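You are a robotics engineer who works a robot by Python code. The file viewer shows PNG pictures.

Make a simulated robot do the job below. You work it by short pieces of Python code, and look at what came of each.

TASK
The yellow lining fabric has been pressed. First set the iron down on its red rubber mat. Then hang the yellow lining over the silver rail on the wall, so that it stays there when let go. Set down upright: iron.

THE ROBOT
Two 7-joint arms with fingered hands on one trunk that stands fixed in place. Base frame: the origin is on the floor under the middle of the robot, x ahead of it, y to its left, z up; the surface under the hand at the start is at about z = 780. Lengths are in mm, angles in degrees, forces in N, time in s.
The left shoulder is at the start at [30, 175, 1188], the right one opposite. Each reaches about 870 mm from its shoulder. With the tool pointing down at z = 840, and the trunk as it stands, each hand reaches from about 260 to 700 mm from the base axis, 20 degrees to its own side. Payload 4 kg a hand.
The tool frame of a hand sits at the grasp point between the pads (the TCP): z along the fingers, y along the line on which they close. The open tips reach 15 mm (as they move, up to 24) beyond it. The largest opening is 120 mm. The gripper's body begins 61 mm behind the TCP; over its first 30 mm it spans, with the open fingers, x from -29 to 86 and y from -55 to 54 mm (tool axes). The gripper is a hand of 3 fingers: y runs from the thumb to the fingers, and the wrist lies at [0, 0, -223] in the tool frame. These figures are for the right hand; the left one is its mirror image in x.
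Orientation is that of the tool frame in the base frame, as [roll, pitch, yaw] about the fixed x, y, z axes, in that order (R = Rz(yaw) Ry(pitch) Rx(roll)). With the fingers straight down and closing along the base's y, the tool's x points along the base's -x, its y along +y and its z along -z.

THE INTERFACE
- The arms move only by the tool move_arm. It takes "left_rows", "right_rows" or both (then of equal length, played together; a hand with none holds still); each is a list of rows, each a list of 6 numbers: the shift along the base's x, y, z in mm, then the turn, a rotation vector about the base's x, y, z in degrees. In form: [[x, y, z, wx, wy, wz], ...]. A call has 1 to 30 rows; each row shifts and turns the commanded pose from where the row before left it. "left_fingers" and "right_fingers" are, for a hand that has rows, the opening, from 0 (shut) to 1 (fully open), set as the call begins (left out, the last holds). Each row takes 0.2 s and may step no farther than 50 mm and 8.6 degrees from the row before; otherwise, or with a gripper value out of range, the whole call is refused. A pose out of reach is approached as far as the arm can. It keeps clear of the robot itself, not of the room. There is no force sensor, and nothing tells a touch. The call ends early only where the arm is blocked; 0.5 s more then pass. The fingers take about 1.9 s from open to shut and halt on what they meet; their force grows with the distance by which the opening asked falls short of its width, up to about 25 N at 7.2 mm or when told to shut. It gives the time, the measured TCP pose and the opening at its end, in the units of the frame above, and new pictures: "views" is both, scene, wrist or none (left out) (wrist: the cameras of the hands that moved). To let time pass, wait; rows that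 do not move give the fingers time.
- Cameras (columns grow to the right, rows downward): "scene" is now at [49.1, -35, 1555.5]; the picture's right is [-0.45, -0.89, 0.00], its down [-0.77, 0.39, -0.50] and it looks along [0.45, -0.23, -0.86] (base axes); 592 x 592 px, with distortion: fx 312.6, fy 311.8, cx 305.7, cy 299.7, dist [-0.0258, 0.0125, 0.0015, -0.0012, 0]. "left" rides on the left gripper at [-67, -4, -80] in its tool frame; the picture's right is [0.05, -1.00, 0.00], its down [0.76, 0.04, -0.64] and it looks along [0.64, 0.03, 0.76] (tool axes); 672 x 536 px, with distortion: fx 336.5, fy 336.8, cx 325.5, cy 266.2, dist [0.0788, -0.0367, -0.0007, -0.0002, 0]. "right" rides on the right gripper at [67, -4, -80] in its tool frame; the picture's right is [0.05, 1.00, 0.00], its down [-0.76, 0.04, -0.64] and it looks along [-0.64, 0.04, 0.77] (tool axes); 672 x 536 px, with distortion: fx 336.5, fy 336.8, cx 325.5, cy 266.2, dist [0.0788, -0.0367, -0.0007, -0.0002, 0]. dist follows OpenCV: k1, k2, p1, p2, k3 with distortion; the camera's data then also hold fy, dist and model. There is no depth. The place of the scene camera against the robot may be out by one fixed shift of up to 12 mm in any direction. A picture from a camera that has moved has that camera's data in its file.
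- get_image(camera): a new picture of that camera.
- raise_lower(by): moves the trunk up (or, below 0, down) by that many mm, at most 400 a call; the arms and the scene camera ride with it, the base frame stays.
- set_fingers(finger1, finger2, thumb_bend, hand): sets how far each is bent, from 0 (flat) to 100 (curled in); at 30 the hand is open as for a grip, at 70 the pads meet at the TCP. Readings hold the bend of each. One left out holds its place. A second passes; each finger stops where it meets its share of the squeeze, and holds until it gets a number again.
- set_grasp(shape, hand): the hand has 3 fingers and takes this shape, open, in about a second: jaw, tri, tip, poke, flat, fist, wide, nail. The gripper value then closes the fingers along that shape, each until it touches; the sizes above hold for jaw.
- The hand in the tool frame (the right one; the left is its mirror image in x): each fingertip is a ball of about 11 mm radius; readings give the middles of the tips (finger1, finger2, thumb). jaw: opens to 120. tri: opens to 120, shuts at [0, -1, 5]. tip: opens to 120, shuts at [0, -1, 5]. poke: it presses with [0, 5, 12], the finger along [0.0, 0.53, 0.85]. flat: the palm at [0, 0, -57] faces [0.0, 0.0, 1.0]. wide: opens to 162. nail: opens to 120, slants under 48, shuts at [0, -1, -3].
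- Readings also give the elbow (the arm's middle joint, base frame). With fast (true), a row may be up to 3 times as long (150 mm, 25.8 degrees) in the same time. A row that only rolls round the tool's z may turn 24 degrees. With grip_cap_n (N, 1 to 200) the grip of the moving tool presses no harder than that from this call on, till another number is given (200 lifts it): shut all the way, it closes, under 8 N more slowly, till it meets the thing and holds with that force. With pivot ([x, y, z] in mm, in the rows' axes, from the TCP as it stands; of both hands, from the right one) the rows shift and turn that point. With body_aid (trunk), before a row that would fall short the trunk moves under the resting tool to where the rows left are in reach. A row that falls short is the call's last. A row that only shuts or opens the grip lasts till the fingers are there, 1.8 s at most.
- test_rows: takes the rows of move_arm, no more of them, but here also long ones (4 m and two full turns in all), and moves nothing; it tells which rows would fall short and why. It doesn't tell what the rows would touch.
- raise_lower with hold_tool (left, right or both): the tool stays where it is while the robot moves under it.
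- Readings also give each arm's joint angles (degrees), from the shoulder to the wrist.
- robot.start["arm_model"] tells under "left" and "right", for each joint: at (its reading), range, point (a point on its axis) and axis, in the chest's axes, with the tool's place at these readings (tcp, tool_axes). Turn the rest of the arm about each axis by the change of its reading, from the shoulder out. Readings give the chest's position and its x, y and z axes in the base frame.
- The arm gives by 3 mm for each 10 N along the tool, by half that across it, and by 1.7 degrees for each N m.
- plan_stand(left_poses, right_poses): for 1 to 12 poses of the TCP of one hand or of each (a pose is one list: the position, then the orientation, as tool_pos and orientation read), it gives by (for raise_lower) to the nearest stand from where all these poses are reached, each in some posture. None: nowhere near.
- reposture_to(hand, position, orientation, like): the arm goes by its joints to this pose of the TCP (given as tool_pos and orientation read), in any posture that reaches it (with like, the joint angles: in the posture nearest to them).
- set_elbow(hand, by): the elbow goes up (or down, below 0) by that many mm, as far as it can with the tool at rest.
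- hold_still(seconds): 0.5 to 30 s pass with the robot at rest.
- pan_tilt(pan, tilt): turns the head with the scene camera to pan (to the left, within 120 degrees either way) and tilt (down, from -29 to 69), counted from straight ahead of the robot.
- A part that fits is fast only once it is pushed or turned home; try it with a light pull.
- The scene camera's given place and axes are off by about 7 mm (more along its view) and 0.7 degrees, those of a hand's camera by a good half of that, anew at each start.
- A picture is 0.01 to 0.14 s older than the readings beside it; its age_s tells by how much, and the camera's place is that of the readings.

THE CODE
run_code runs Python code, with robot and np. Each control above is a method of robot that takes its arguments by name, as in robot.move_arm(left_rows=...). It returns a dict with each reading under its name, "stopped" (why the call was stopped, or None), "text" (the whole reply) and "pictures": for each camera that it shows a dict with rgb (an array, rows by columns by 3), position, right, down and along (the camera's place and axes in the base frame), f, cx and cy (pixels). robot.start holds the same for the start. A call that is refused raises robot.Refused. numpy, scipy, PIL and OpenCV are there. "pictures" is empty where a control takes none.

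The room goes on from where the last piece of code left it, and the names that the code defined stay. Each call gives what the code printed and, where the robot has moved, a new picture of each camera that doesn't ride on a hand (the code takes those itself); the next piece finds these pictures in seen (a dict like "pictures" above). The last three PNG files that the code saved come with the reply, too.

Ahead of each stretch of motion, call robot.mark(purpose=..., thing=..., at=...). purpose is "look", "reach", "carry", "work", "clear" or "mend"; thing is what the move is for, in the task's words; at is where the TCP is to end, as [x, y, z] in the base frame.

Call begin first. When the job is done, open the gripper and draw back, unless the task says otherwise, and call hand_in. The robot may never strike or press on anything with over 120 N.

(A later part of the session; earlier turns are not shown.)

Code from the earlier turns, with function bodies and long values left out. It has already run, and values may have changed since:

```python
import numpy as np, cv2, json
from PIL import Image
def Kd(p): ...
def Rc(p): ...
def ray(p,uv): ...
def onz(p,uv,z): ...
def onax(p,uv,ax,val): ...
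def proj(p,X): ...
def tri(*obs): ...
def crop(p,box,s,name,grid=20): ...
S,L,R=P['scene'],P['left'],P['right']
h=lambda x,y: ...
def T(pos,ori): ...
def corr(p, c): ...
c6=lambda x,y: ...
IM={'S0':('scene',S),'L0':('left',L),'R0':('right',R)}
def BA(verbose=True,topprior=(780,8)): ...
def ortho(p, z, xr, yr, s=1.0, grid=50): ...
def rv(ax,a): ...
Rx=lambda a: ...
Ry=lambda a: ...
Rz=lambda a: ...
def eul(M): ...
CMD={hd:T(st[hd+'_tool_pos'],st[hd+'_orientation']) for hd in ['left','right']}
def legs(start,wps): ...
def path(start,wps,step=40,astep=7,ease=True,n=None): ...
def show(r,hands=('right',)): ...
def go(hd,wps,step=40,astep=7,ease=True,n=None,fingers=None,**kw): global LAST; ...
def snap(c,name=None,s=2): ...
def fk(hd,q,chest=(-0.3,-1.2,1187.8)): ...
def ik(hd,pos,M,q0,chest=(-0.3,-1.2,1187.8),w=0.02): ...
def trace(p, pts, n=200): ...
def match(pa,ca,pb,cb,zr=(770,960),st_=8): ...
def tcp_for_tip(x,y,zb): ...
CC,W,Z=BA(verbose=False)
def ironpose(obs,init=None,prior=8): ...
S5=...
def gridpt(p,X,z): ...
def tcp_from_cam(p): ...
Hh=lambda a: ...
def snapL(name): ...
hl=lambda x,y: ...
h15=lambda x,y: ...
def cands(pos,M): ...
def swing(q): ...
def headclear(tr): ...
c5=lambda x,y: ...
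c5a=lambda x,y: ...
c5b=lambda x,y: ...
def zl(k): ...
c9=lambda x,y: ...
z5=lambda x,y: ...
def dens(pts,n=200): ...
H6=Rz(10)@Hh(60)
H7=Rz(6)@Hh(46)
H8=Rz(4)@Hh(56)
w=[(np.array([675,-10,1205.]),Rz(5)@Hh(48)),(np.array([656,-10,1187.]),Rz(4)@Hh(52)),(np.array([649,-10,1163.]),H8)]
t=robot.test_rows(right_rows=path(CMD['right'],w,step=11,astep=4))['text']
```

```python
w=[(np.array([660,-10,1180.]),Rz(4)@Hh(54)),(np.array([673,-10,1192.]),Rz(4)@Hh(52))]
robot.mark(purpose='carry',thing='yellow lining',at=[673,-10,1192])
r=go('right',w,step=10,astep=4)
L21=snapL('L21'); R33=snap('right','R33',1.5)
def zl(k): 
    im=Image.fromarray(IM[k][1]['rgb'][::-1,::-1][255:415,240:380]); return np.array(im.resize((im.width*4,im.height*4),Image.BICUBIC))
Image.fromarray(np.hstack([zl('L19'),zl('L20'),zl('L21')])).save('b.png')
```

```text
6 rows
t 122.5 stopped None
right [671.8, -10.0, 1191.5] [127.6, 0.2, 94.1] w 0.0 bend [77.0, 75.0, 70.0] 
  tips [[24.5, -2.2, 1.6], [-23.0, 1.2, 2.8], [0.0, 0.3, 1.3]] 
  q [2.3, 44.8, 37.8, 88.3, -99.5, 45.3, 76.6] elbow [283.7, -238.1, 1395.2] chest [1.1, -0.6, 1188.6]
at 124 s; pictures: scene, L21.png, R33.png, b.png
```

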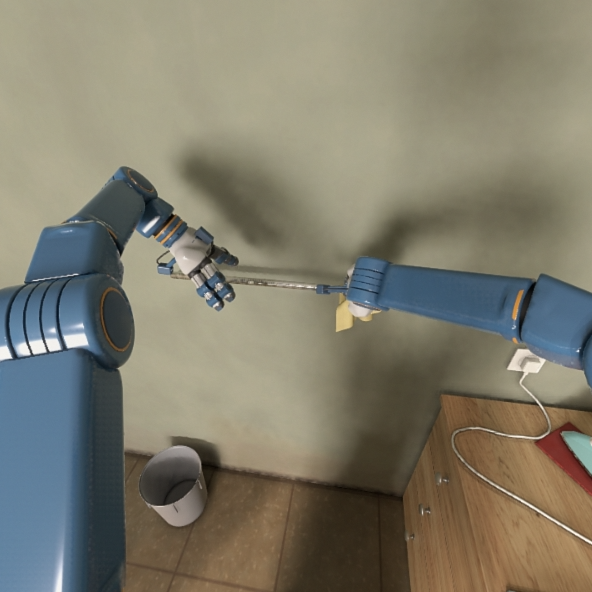

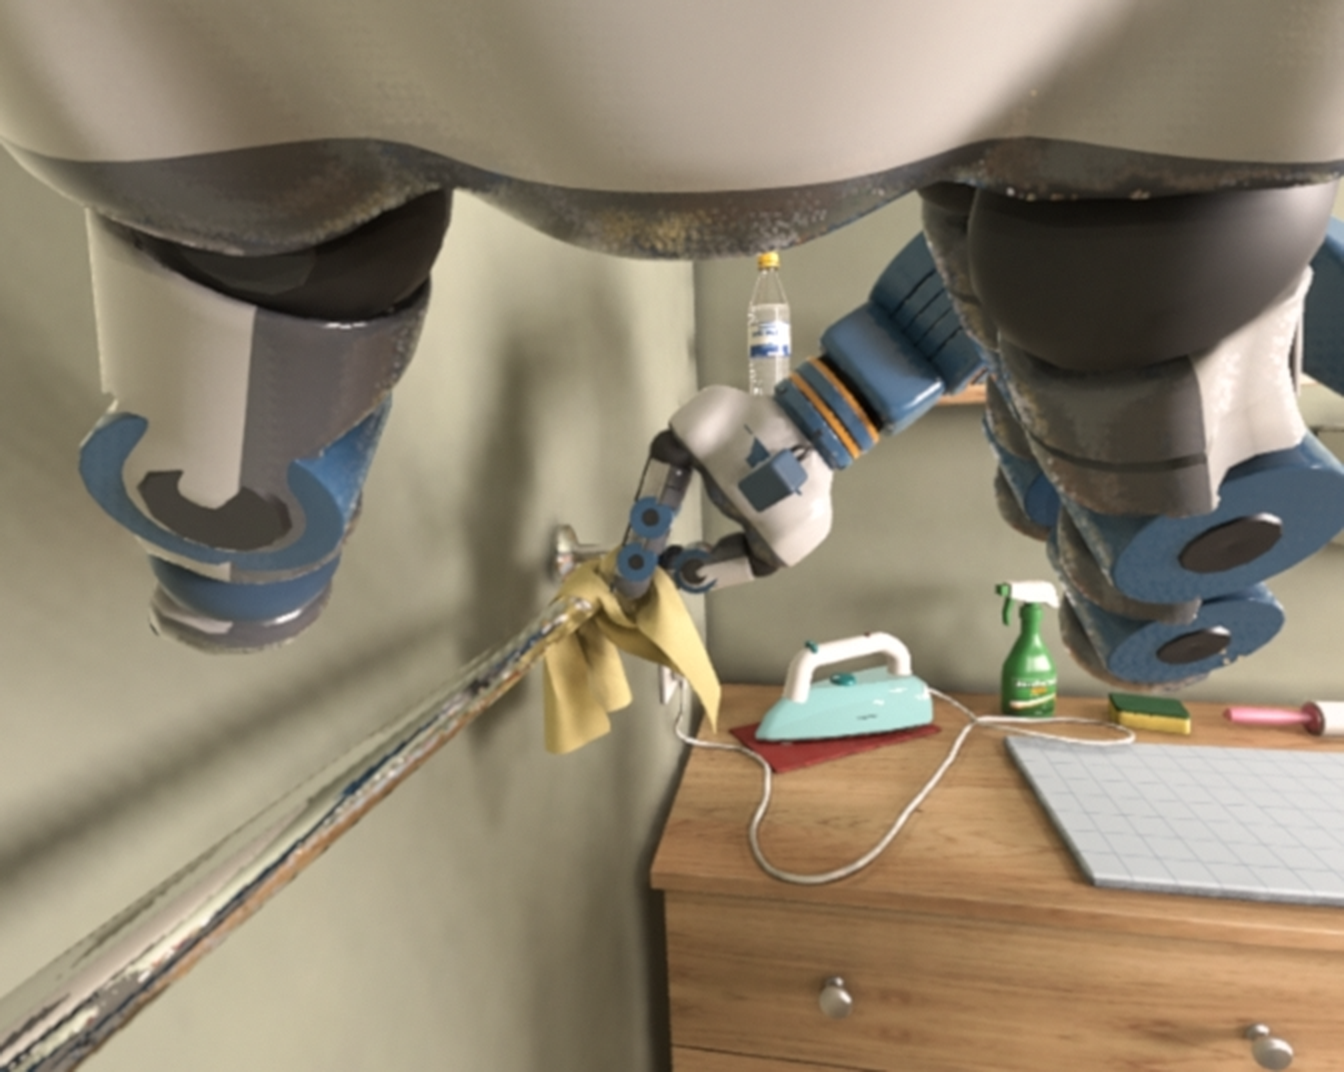

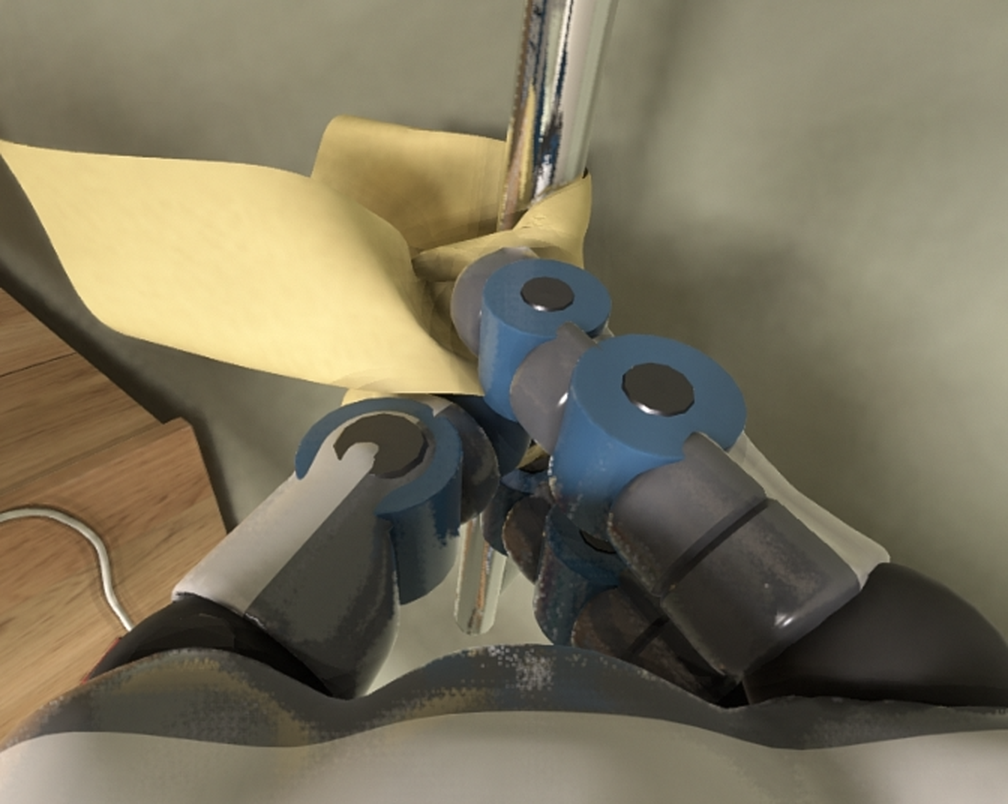

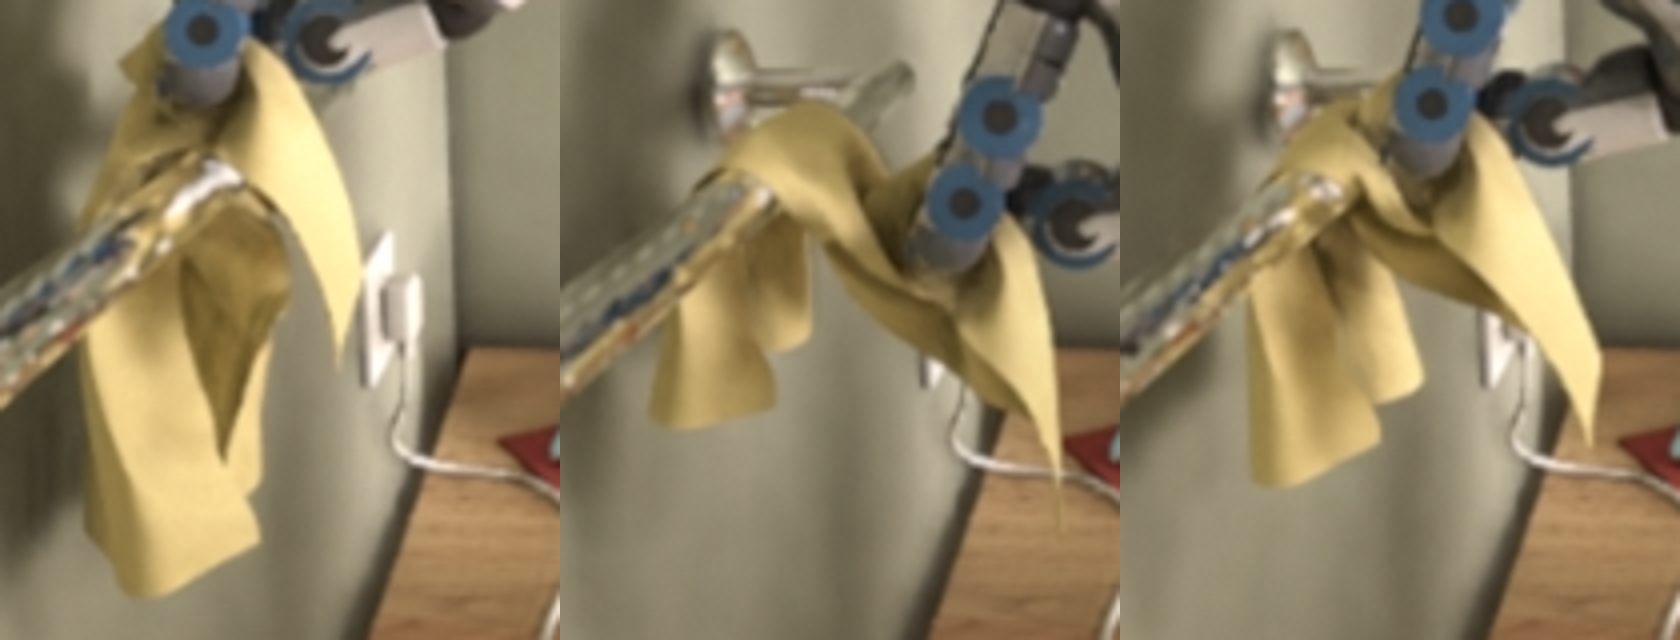

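```python
robot.mark(purpose='clear',thing='yellow lining',at=[560,-150,1230])
H9=Rz(4)@Hh(50)
r=go('right',[(np.array([666,-10,1182.]),H9)],n=3)
r=robot.move_arm(right_rows=[[0]*6]*5,right_fingers=0.25); LAST=r; show(r)
L22=snapL('L22'); R34=snap('right','R34',1.5)
```

```text
3 rows
t 125.0 stopped None
right [667.1, -10.9, 1181.0] [130.0, -0.3, 94.1] w 0.0 bend [77.0, 75.0, 70.0] 
  tips [[24.5, -2.2, 1.6], [-23.0, 1.2, 2.8], [0.0, 0.3, 1.3]] 
  q [2.6, 44.9, 38.0, 88.8, -97.3, 45.7, 75.5] elbow [283.7, -236.6, 1394.2] chest [1.2, -0.6, 1188.6]
t 127.1 stopped None
right [667.2, -10.9, 1181.2] [130.0, -0.3, 94.1] w 31.0 bend [60.0, 60.0, 60.0] 
  tips [[15.0, 24.8, 3.9], [-14.9, 25.3, 5.1], [0.3, -26.9, 3.7]] 
  q [2.6, 44.9, 38.0, 88.8, -97.2, 45.7, 75.4] elbow [283.7, -236.6, 1394.2] chest [1.2, -0.6, 1188.6]
at 128 s; pictures: scene, L22.png, R34.png
```

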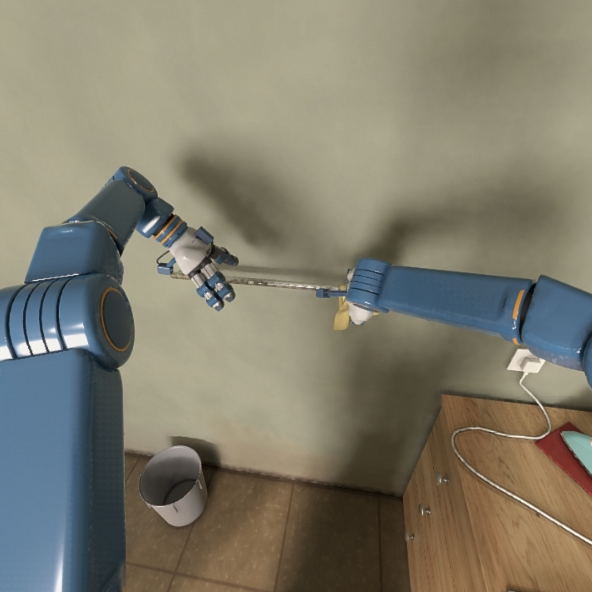

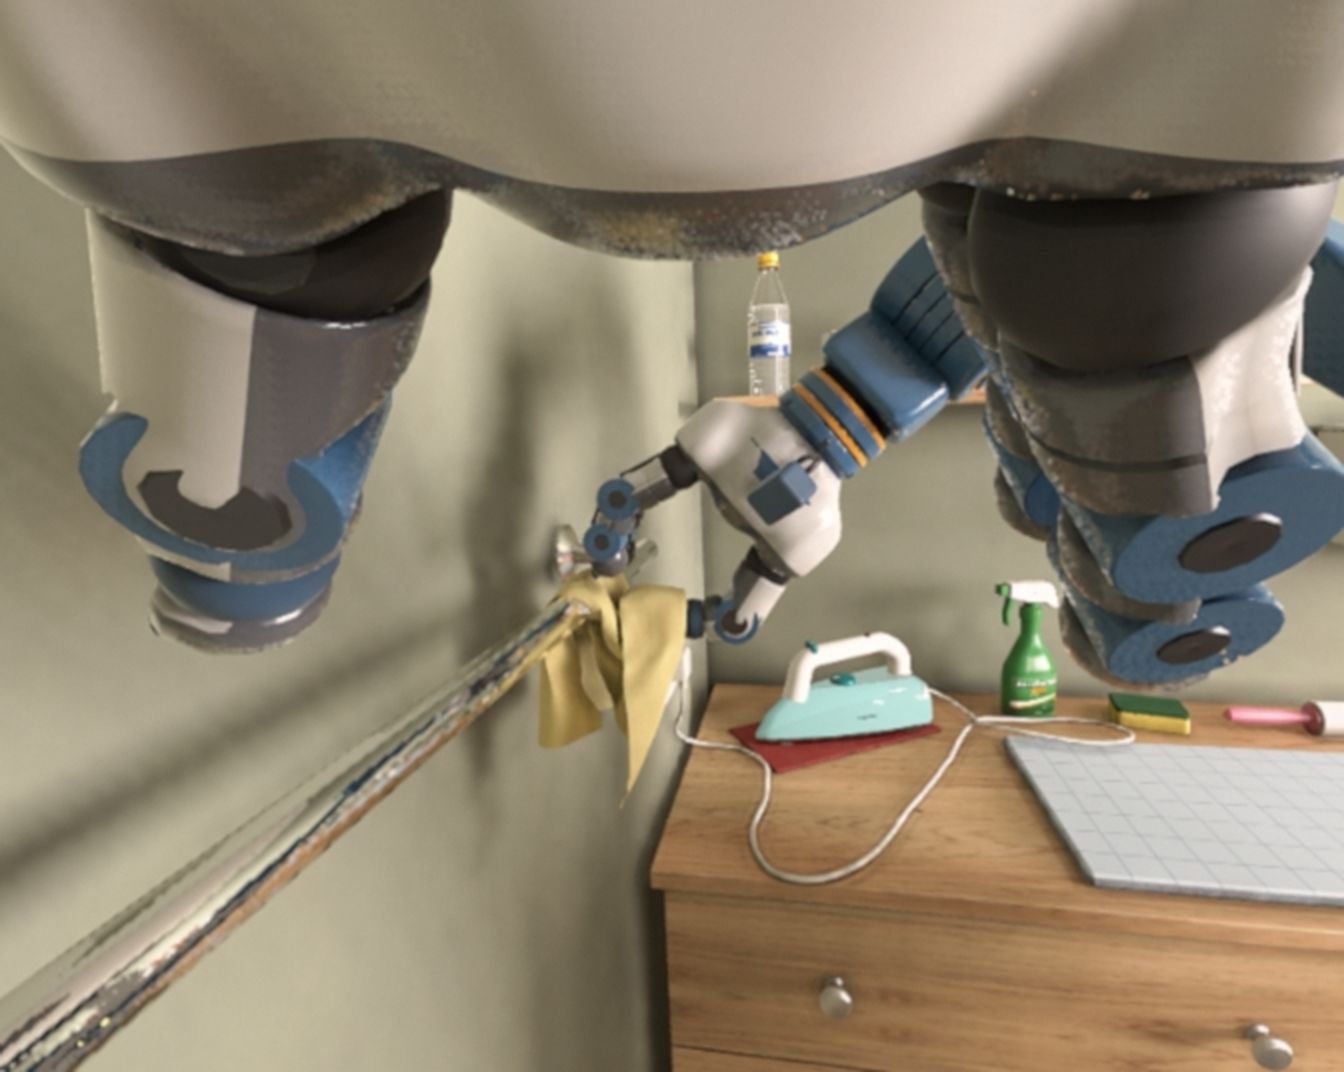

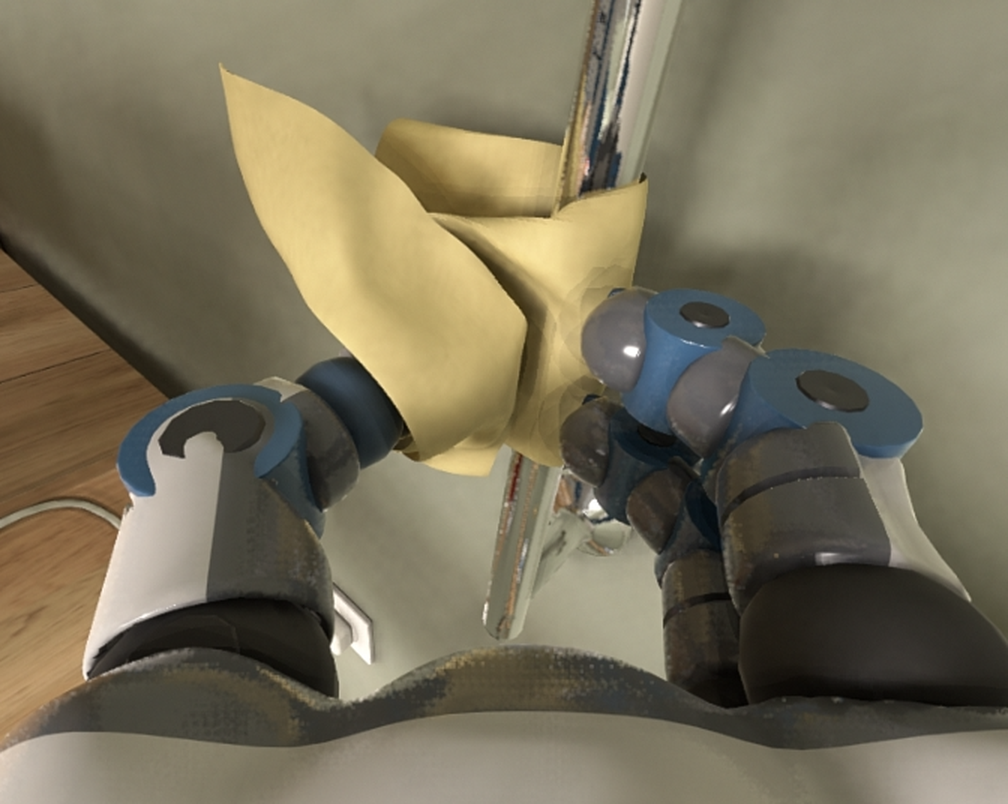

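```python
H10=Rz(4)@Hh(62)
r=go('right',[(np.array([663,-10,1174.]),H10)],n=7,fingers=0.85)
L23=snapL('L23'); R35=snap('right','R35',1.5)
```

```text
7 rows
t 129.2 stopped None
right [662.8, -9.4, 1174.4] [118.2, -0.3, 94.1] w 101.6 bend [36.0, 36.0, 36.0] 
  tips [[15.1, 61.0, 4.8], [-16.2, 60.3, 5.7], [-0.6, -62.9, 2.9]] 
  q [3.8, 44.2, 35.7, 99.1, -123.9, 45.6, 100.8] elbow [286.7, -249.2, 1393.6] chest [1.3, -0.6, 1188.6]
at 130 s; pictures: scene, L23.png, R35.png
```

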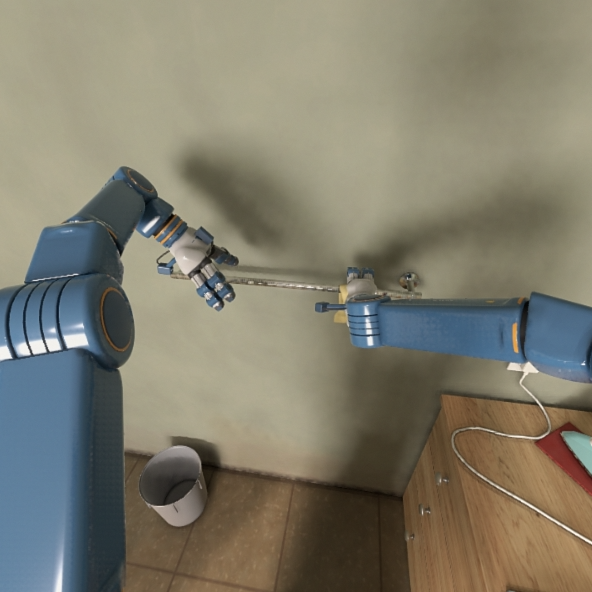

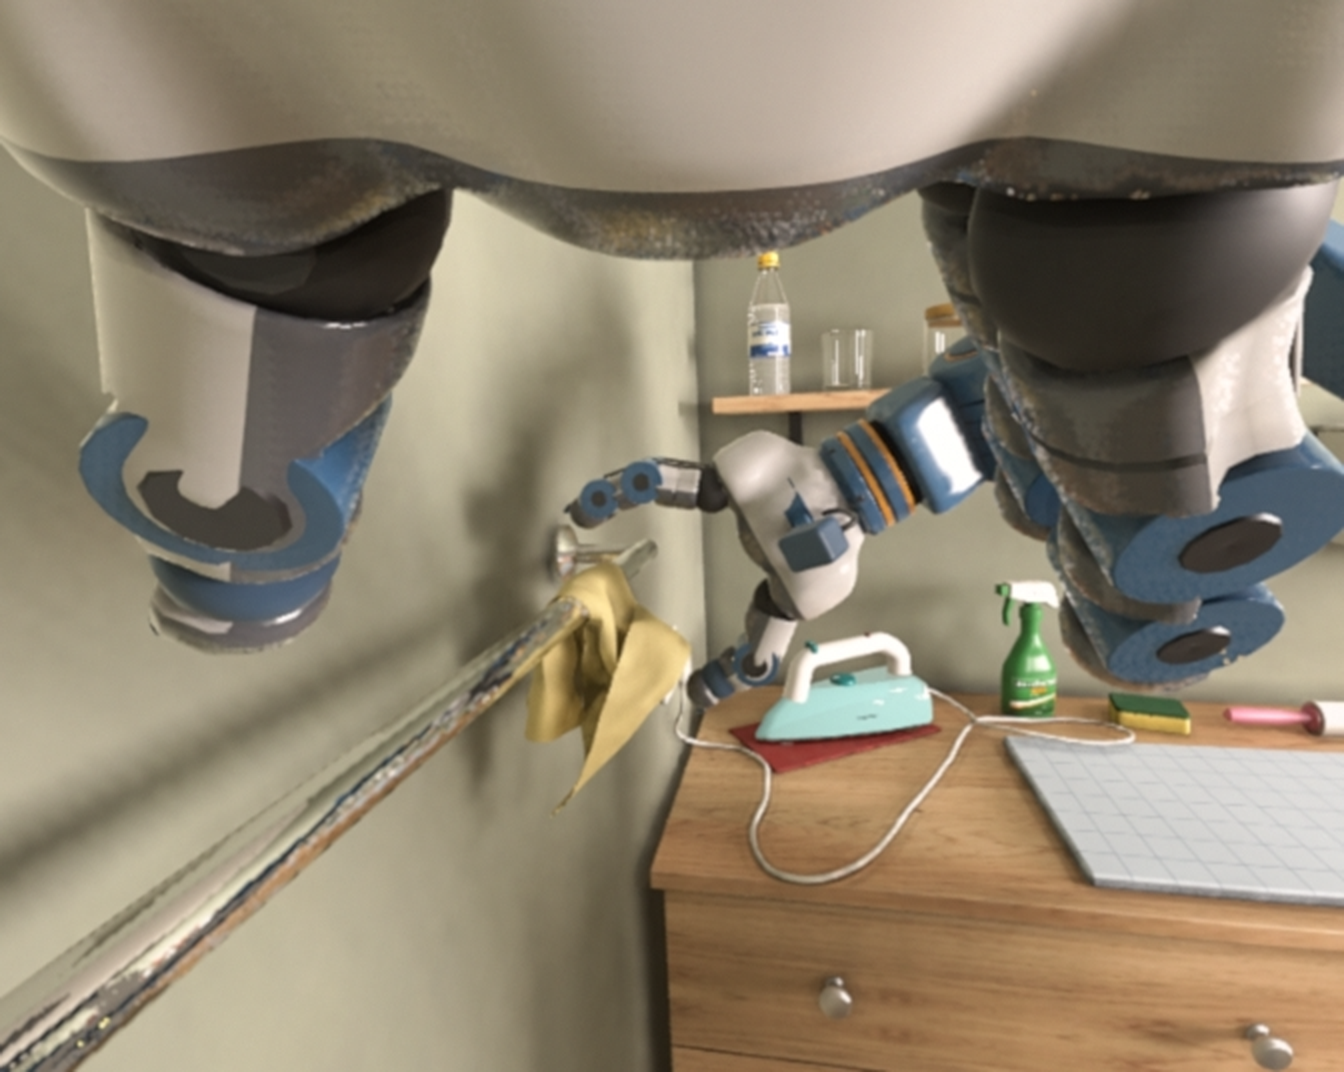

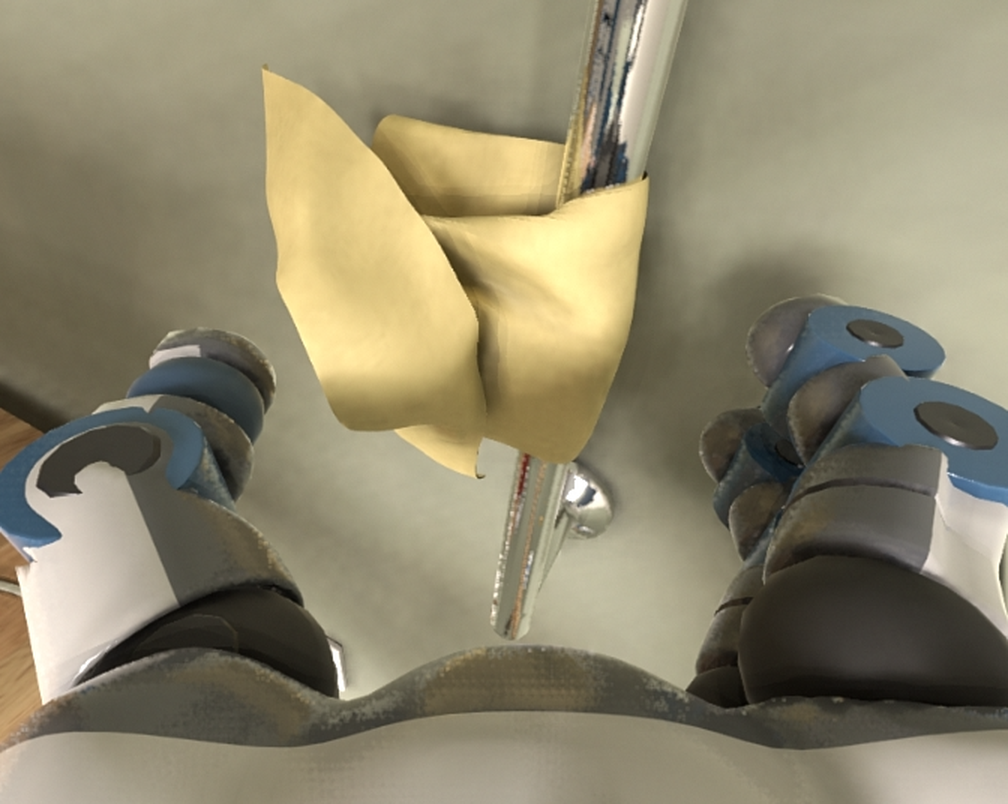

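```python
w=[(np.array([620,-15,1180.]),H10),(np.array([575,-50,1200.]),Rz(4)@Hh(56)),(np.array([545,-150,1230.]),Rz(5)@Hh(46))]
t=robot.test_rows(right_rows=path(CMD['right'],w,step=28))['text']; print(t)
robot.mark(purpose='clear',thing='yellow lining',at=[545,-150,1230])
r=go('right',w,step=28,fingers=1.0)
L24=snapL('L24')
r=robot.hold_still(seconds=8); LAST=r
L25=snapL('L25'); S20=snap('scene'); crop(S20,(300,260,420,350),8,'a.png',10)
def zl(k): 
    im=Image.fromarray(IM[k][1]['rgb'][::-1,::-1][255:425,240:365]); return np.array(im.resize((im.width*4,im.height*4),Image.BICUBIC))
Image.fromarray(np.hstack([zl('L23'),zl('L24'),zl('L25')])).save('b.png')
```

```text
every row is in reach
right fingertips at the last pose, as now bent (base frame): [[590.0, -131.0, 1271.0], [592.0, -161.0, 1270.0], [504.0, -154.0, 1182.0]]
10 rows
t 132.3 stopped None
right [544.4, -150.2, 1231.4] [133.7, -0.3, 95.0] w 119.3 bend [29.0, 30.0, 27.0] 
  tips [[15.2, 70.9, 5.1], [-15.5, 71.3, 5.0], [-0.5, -72.3, 2.7]] 
  q [23.2, 11.3, 39.6, 115.2, -70.7, 28.2, 56.6] elbow [127.2, -300.5, 1482.9] chest [1.1, -0.5, 1188.6]
at 140 s; pictures: scene, L25.png, a.png, b.png
```

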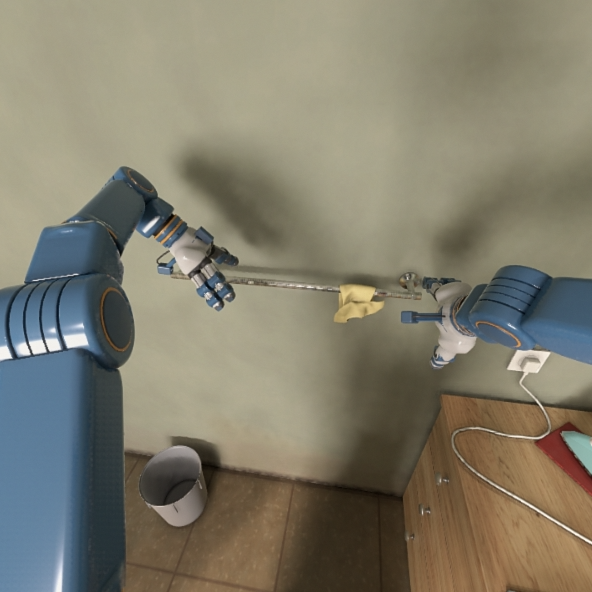

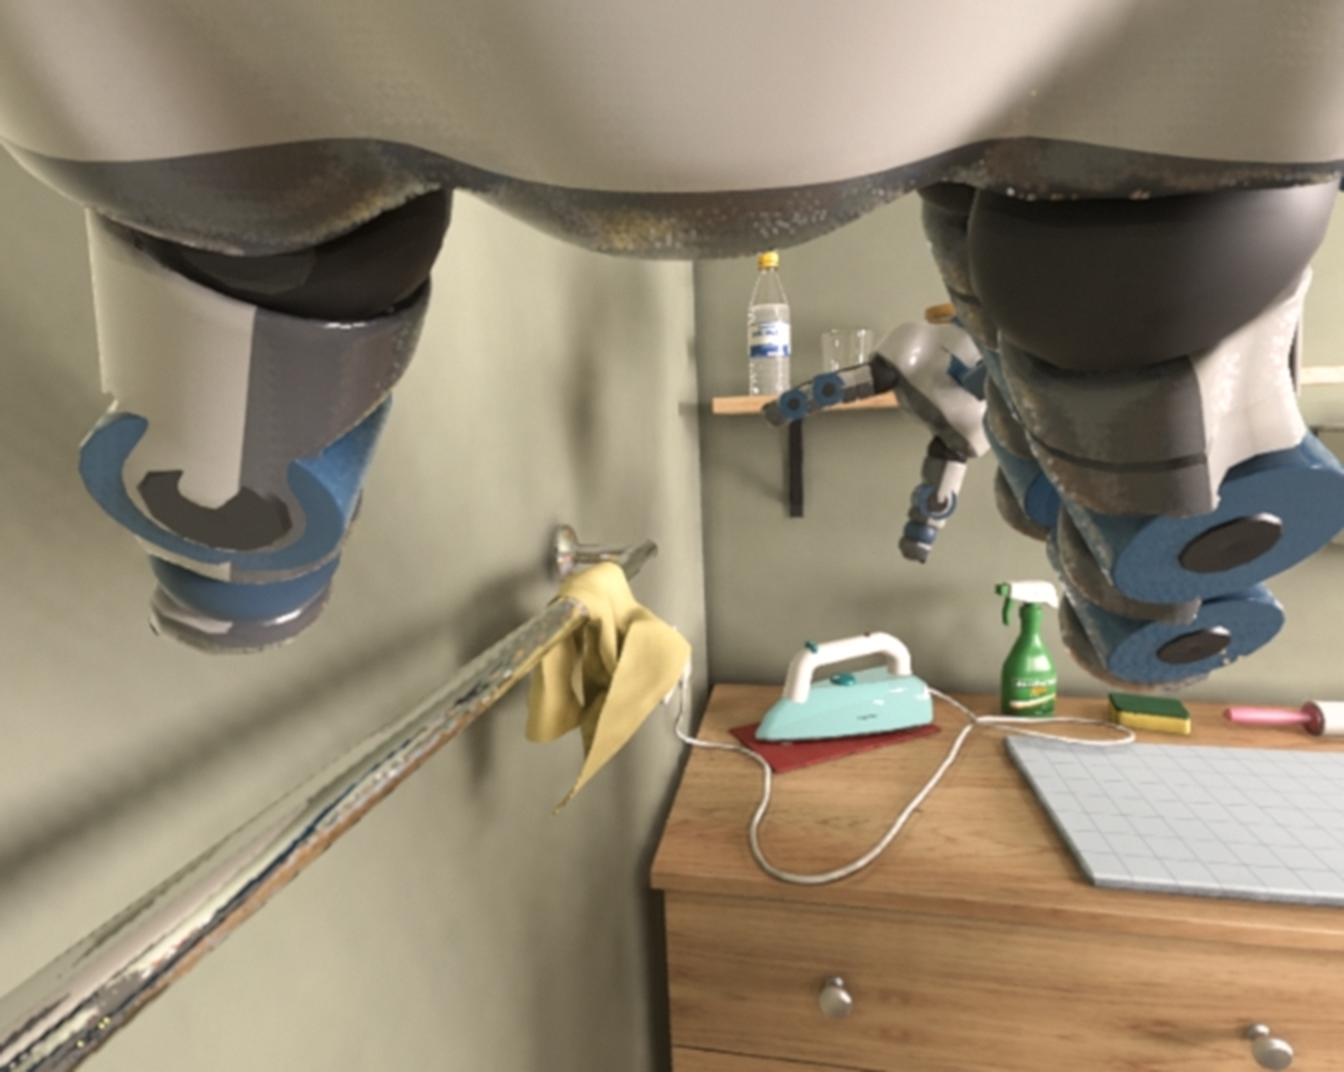

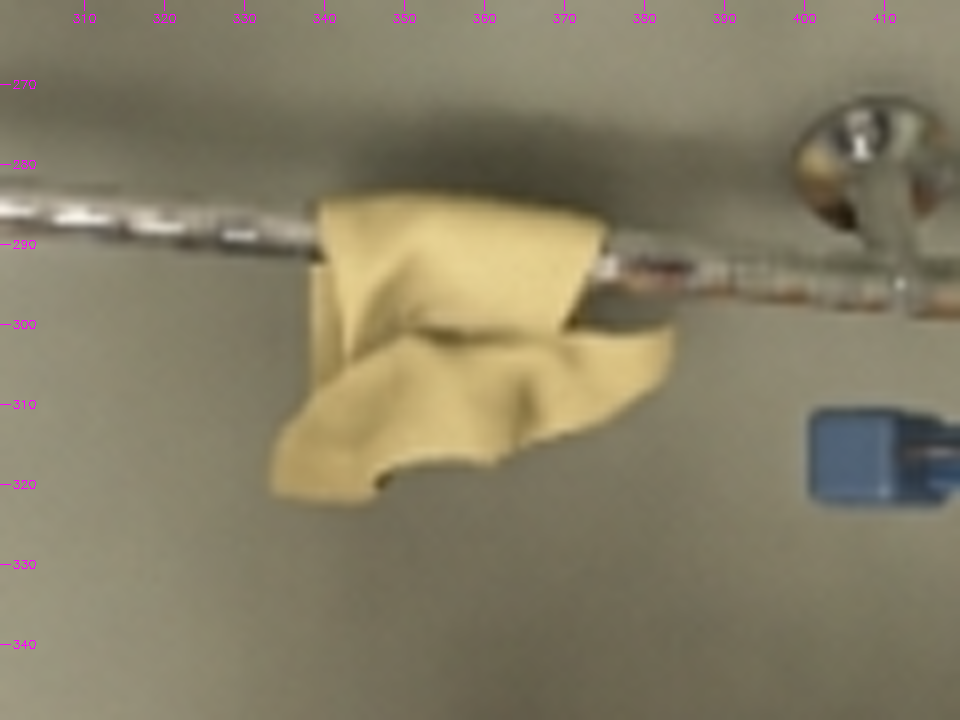

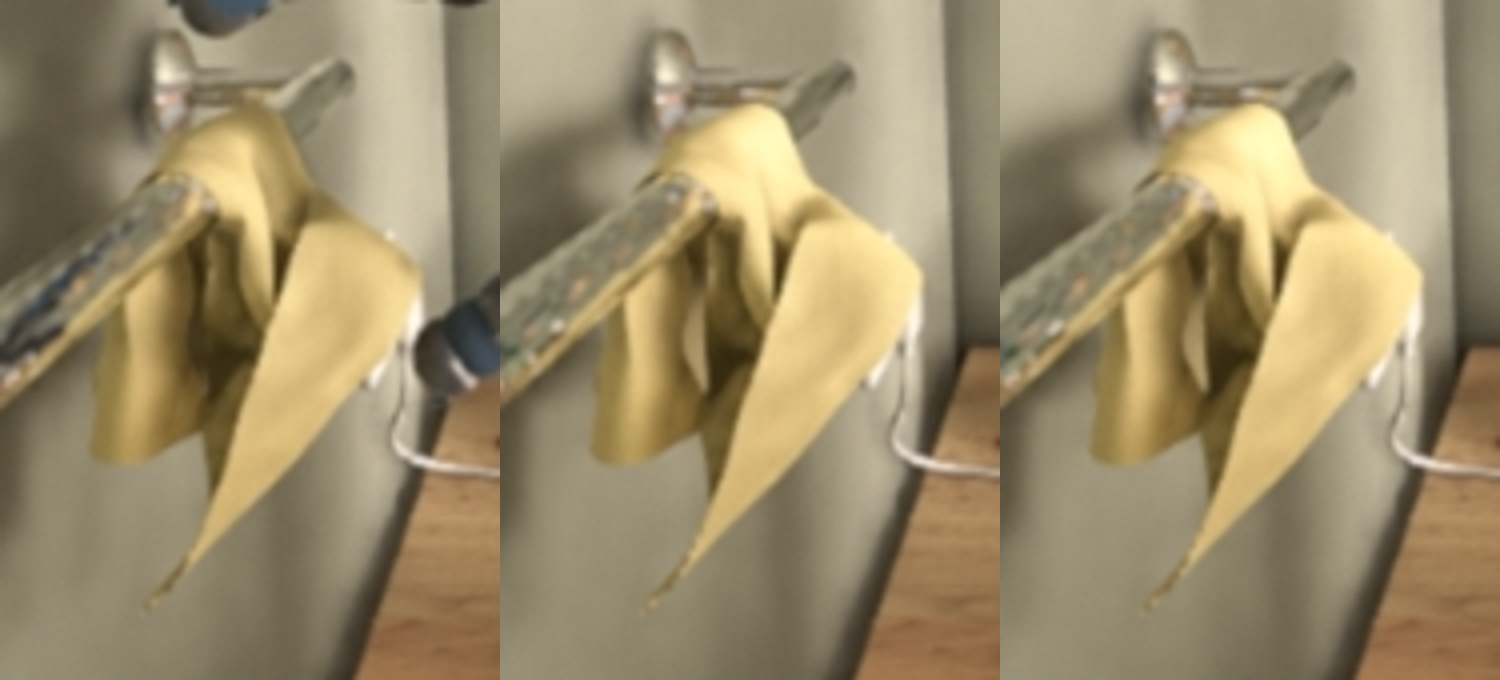

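```python
print('back bottom',onax(L25,hl(540,742),1,20).round(0),'front corner',onax(L25,hl(556,815),1,38).round(0))
R1=corr(IM['R1'][1],CC['right']); Sc=corr(S,CC['scene']); Lc=corr(L,CC['left'])
marks={'sponge1':onz(R1,h(346,275),785),'sponge2':onz(R1,h(320,108),785),'bottle':onz(Sc,(350+735/5,200+440/5),783),'roller':onz(Lc,(440+1020/5,90+872/5),795),'board':W['boardc'],'board2':W['boardc3'],
 'm1':W['mat1'],'m2':W['mat2'],'m3':W['mat3']}
p=IM['L25'][1]; im=cv2.resize(p['rgb'][::-1,::-1][280:460,320:672].copy(),None,fx=4,fy=4,interpolation=cv2.INTER_CUBIC)
for n,X in marks.items():
    u,v=proj(L25,X)[0]; c=(int((671-u-320+.5)*4),int((535-v-280+.5)*4)); cv2.circle(im,c,5,(255,0,255),2)
Image.fromarray(im).save('a.png')
print('iron tip',tri((L25,hl(757,736)),(S5,(330+250/5-.5,130+388/5-.5))))
```

```text
back bottom [ 729.   20. 1093.] front corner [ 715.   38. 1060.]
iron tip (array([ 659.4, -608.8,  794.9]), [0.3, 0.3])
at 140 s; pictures: a.png
```

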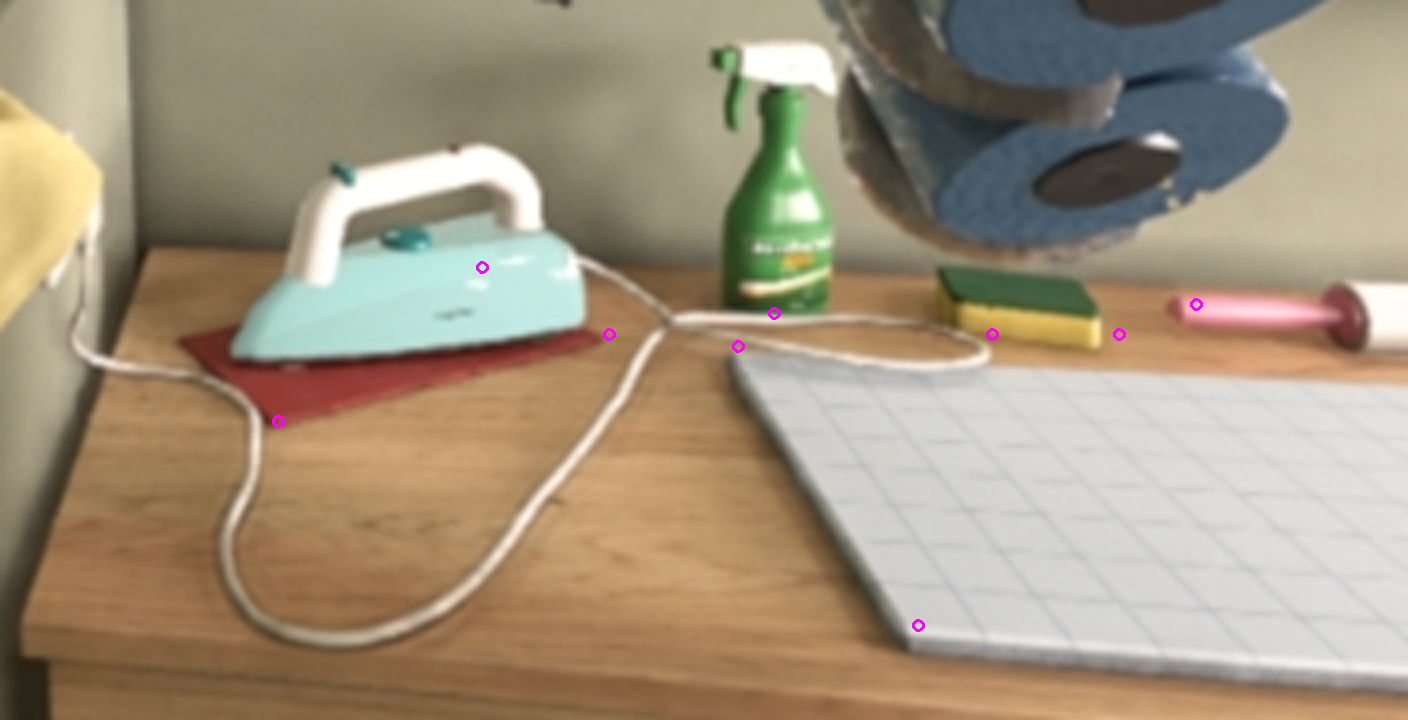

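Request:
hand_in()

```text
Handed in.
```

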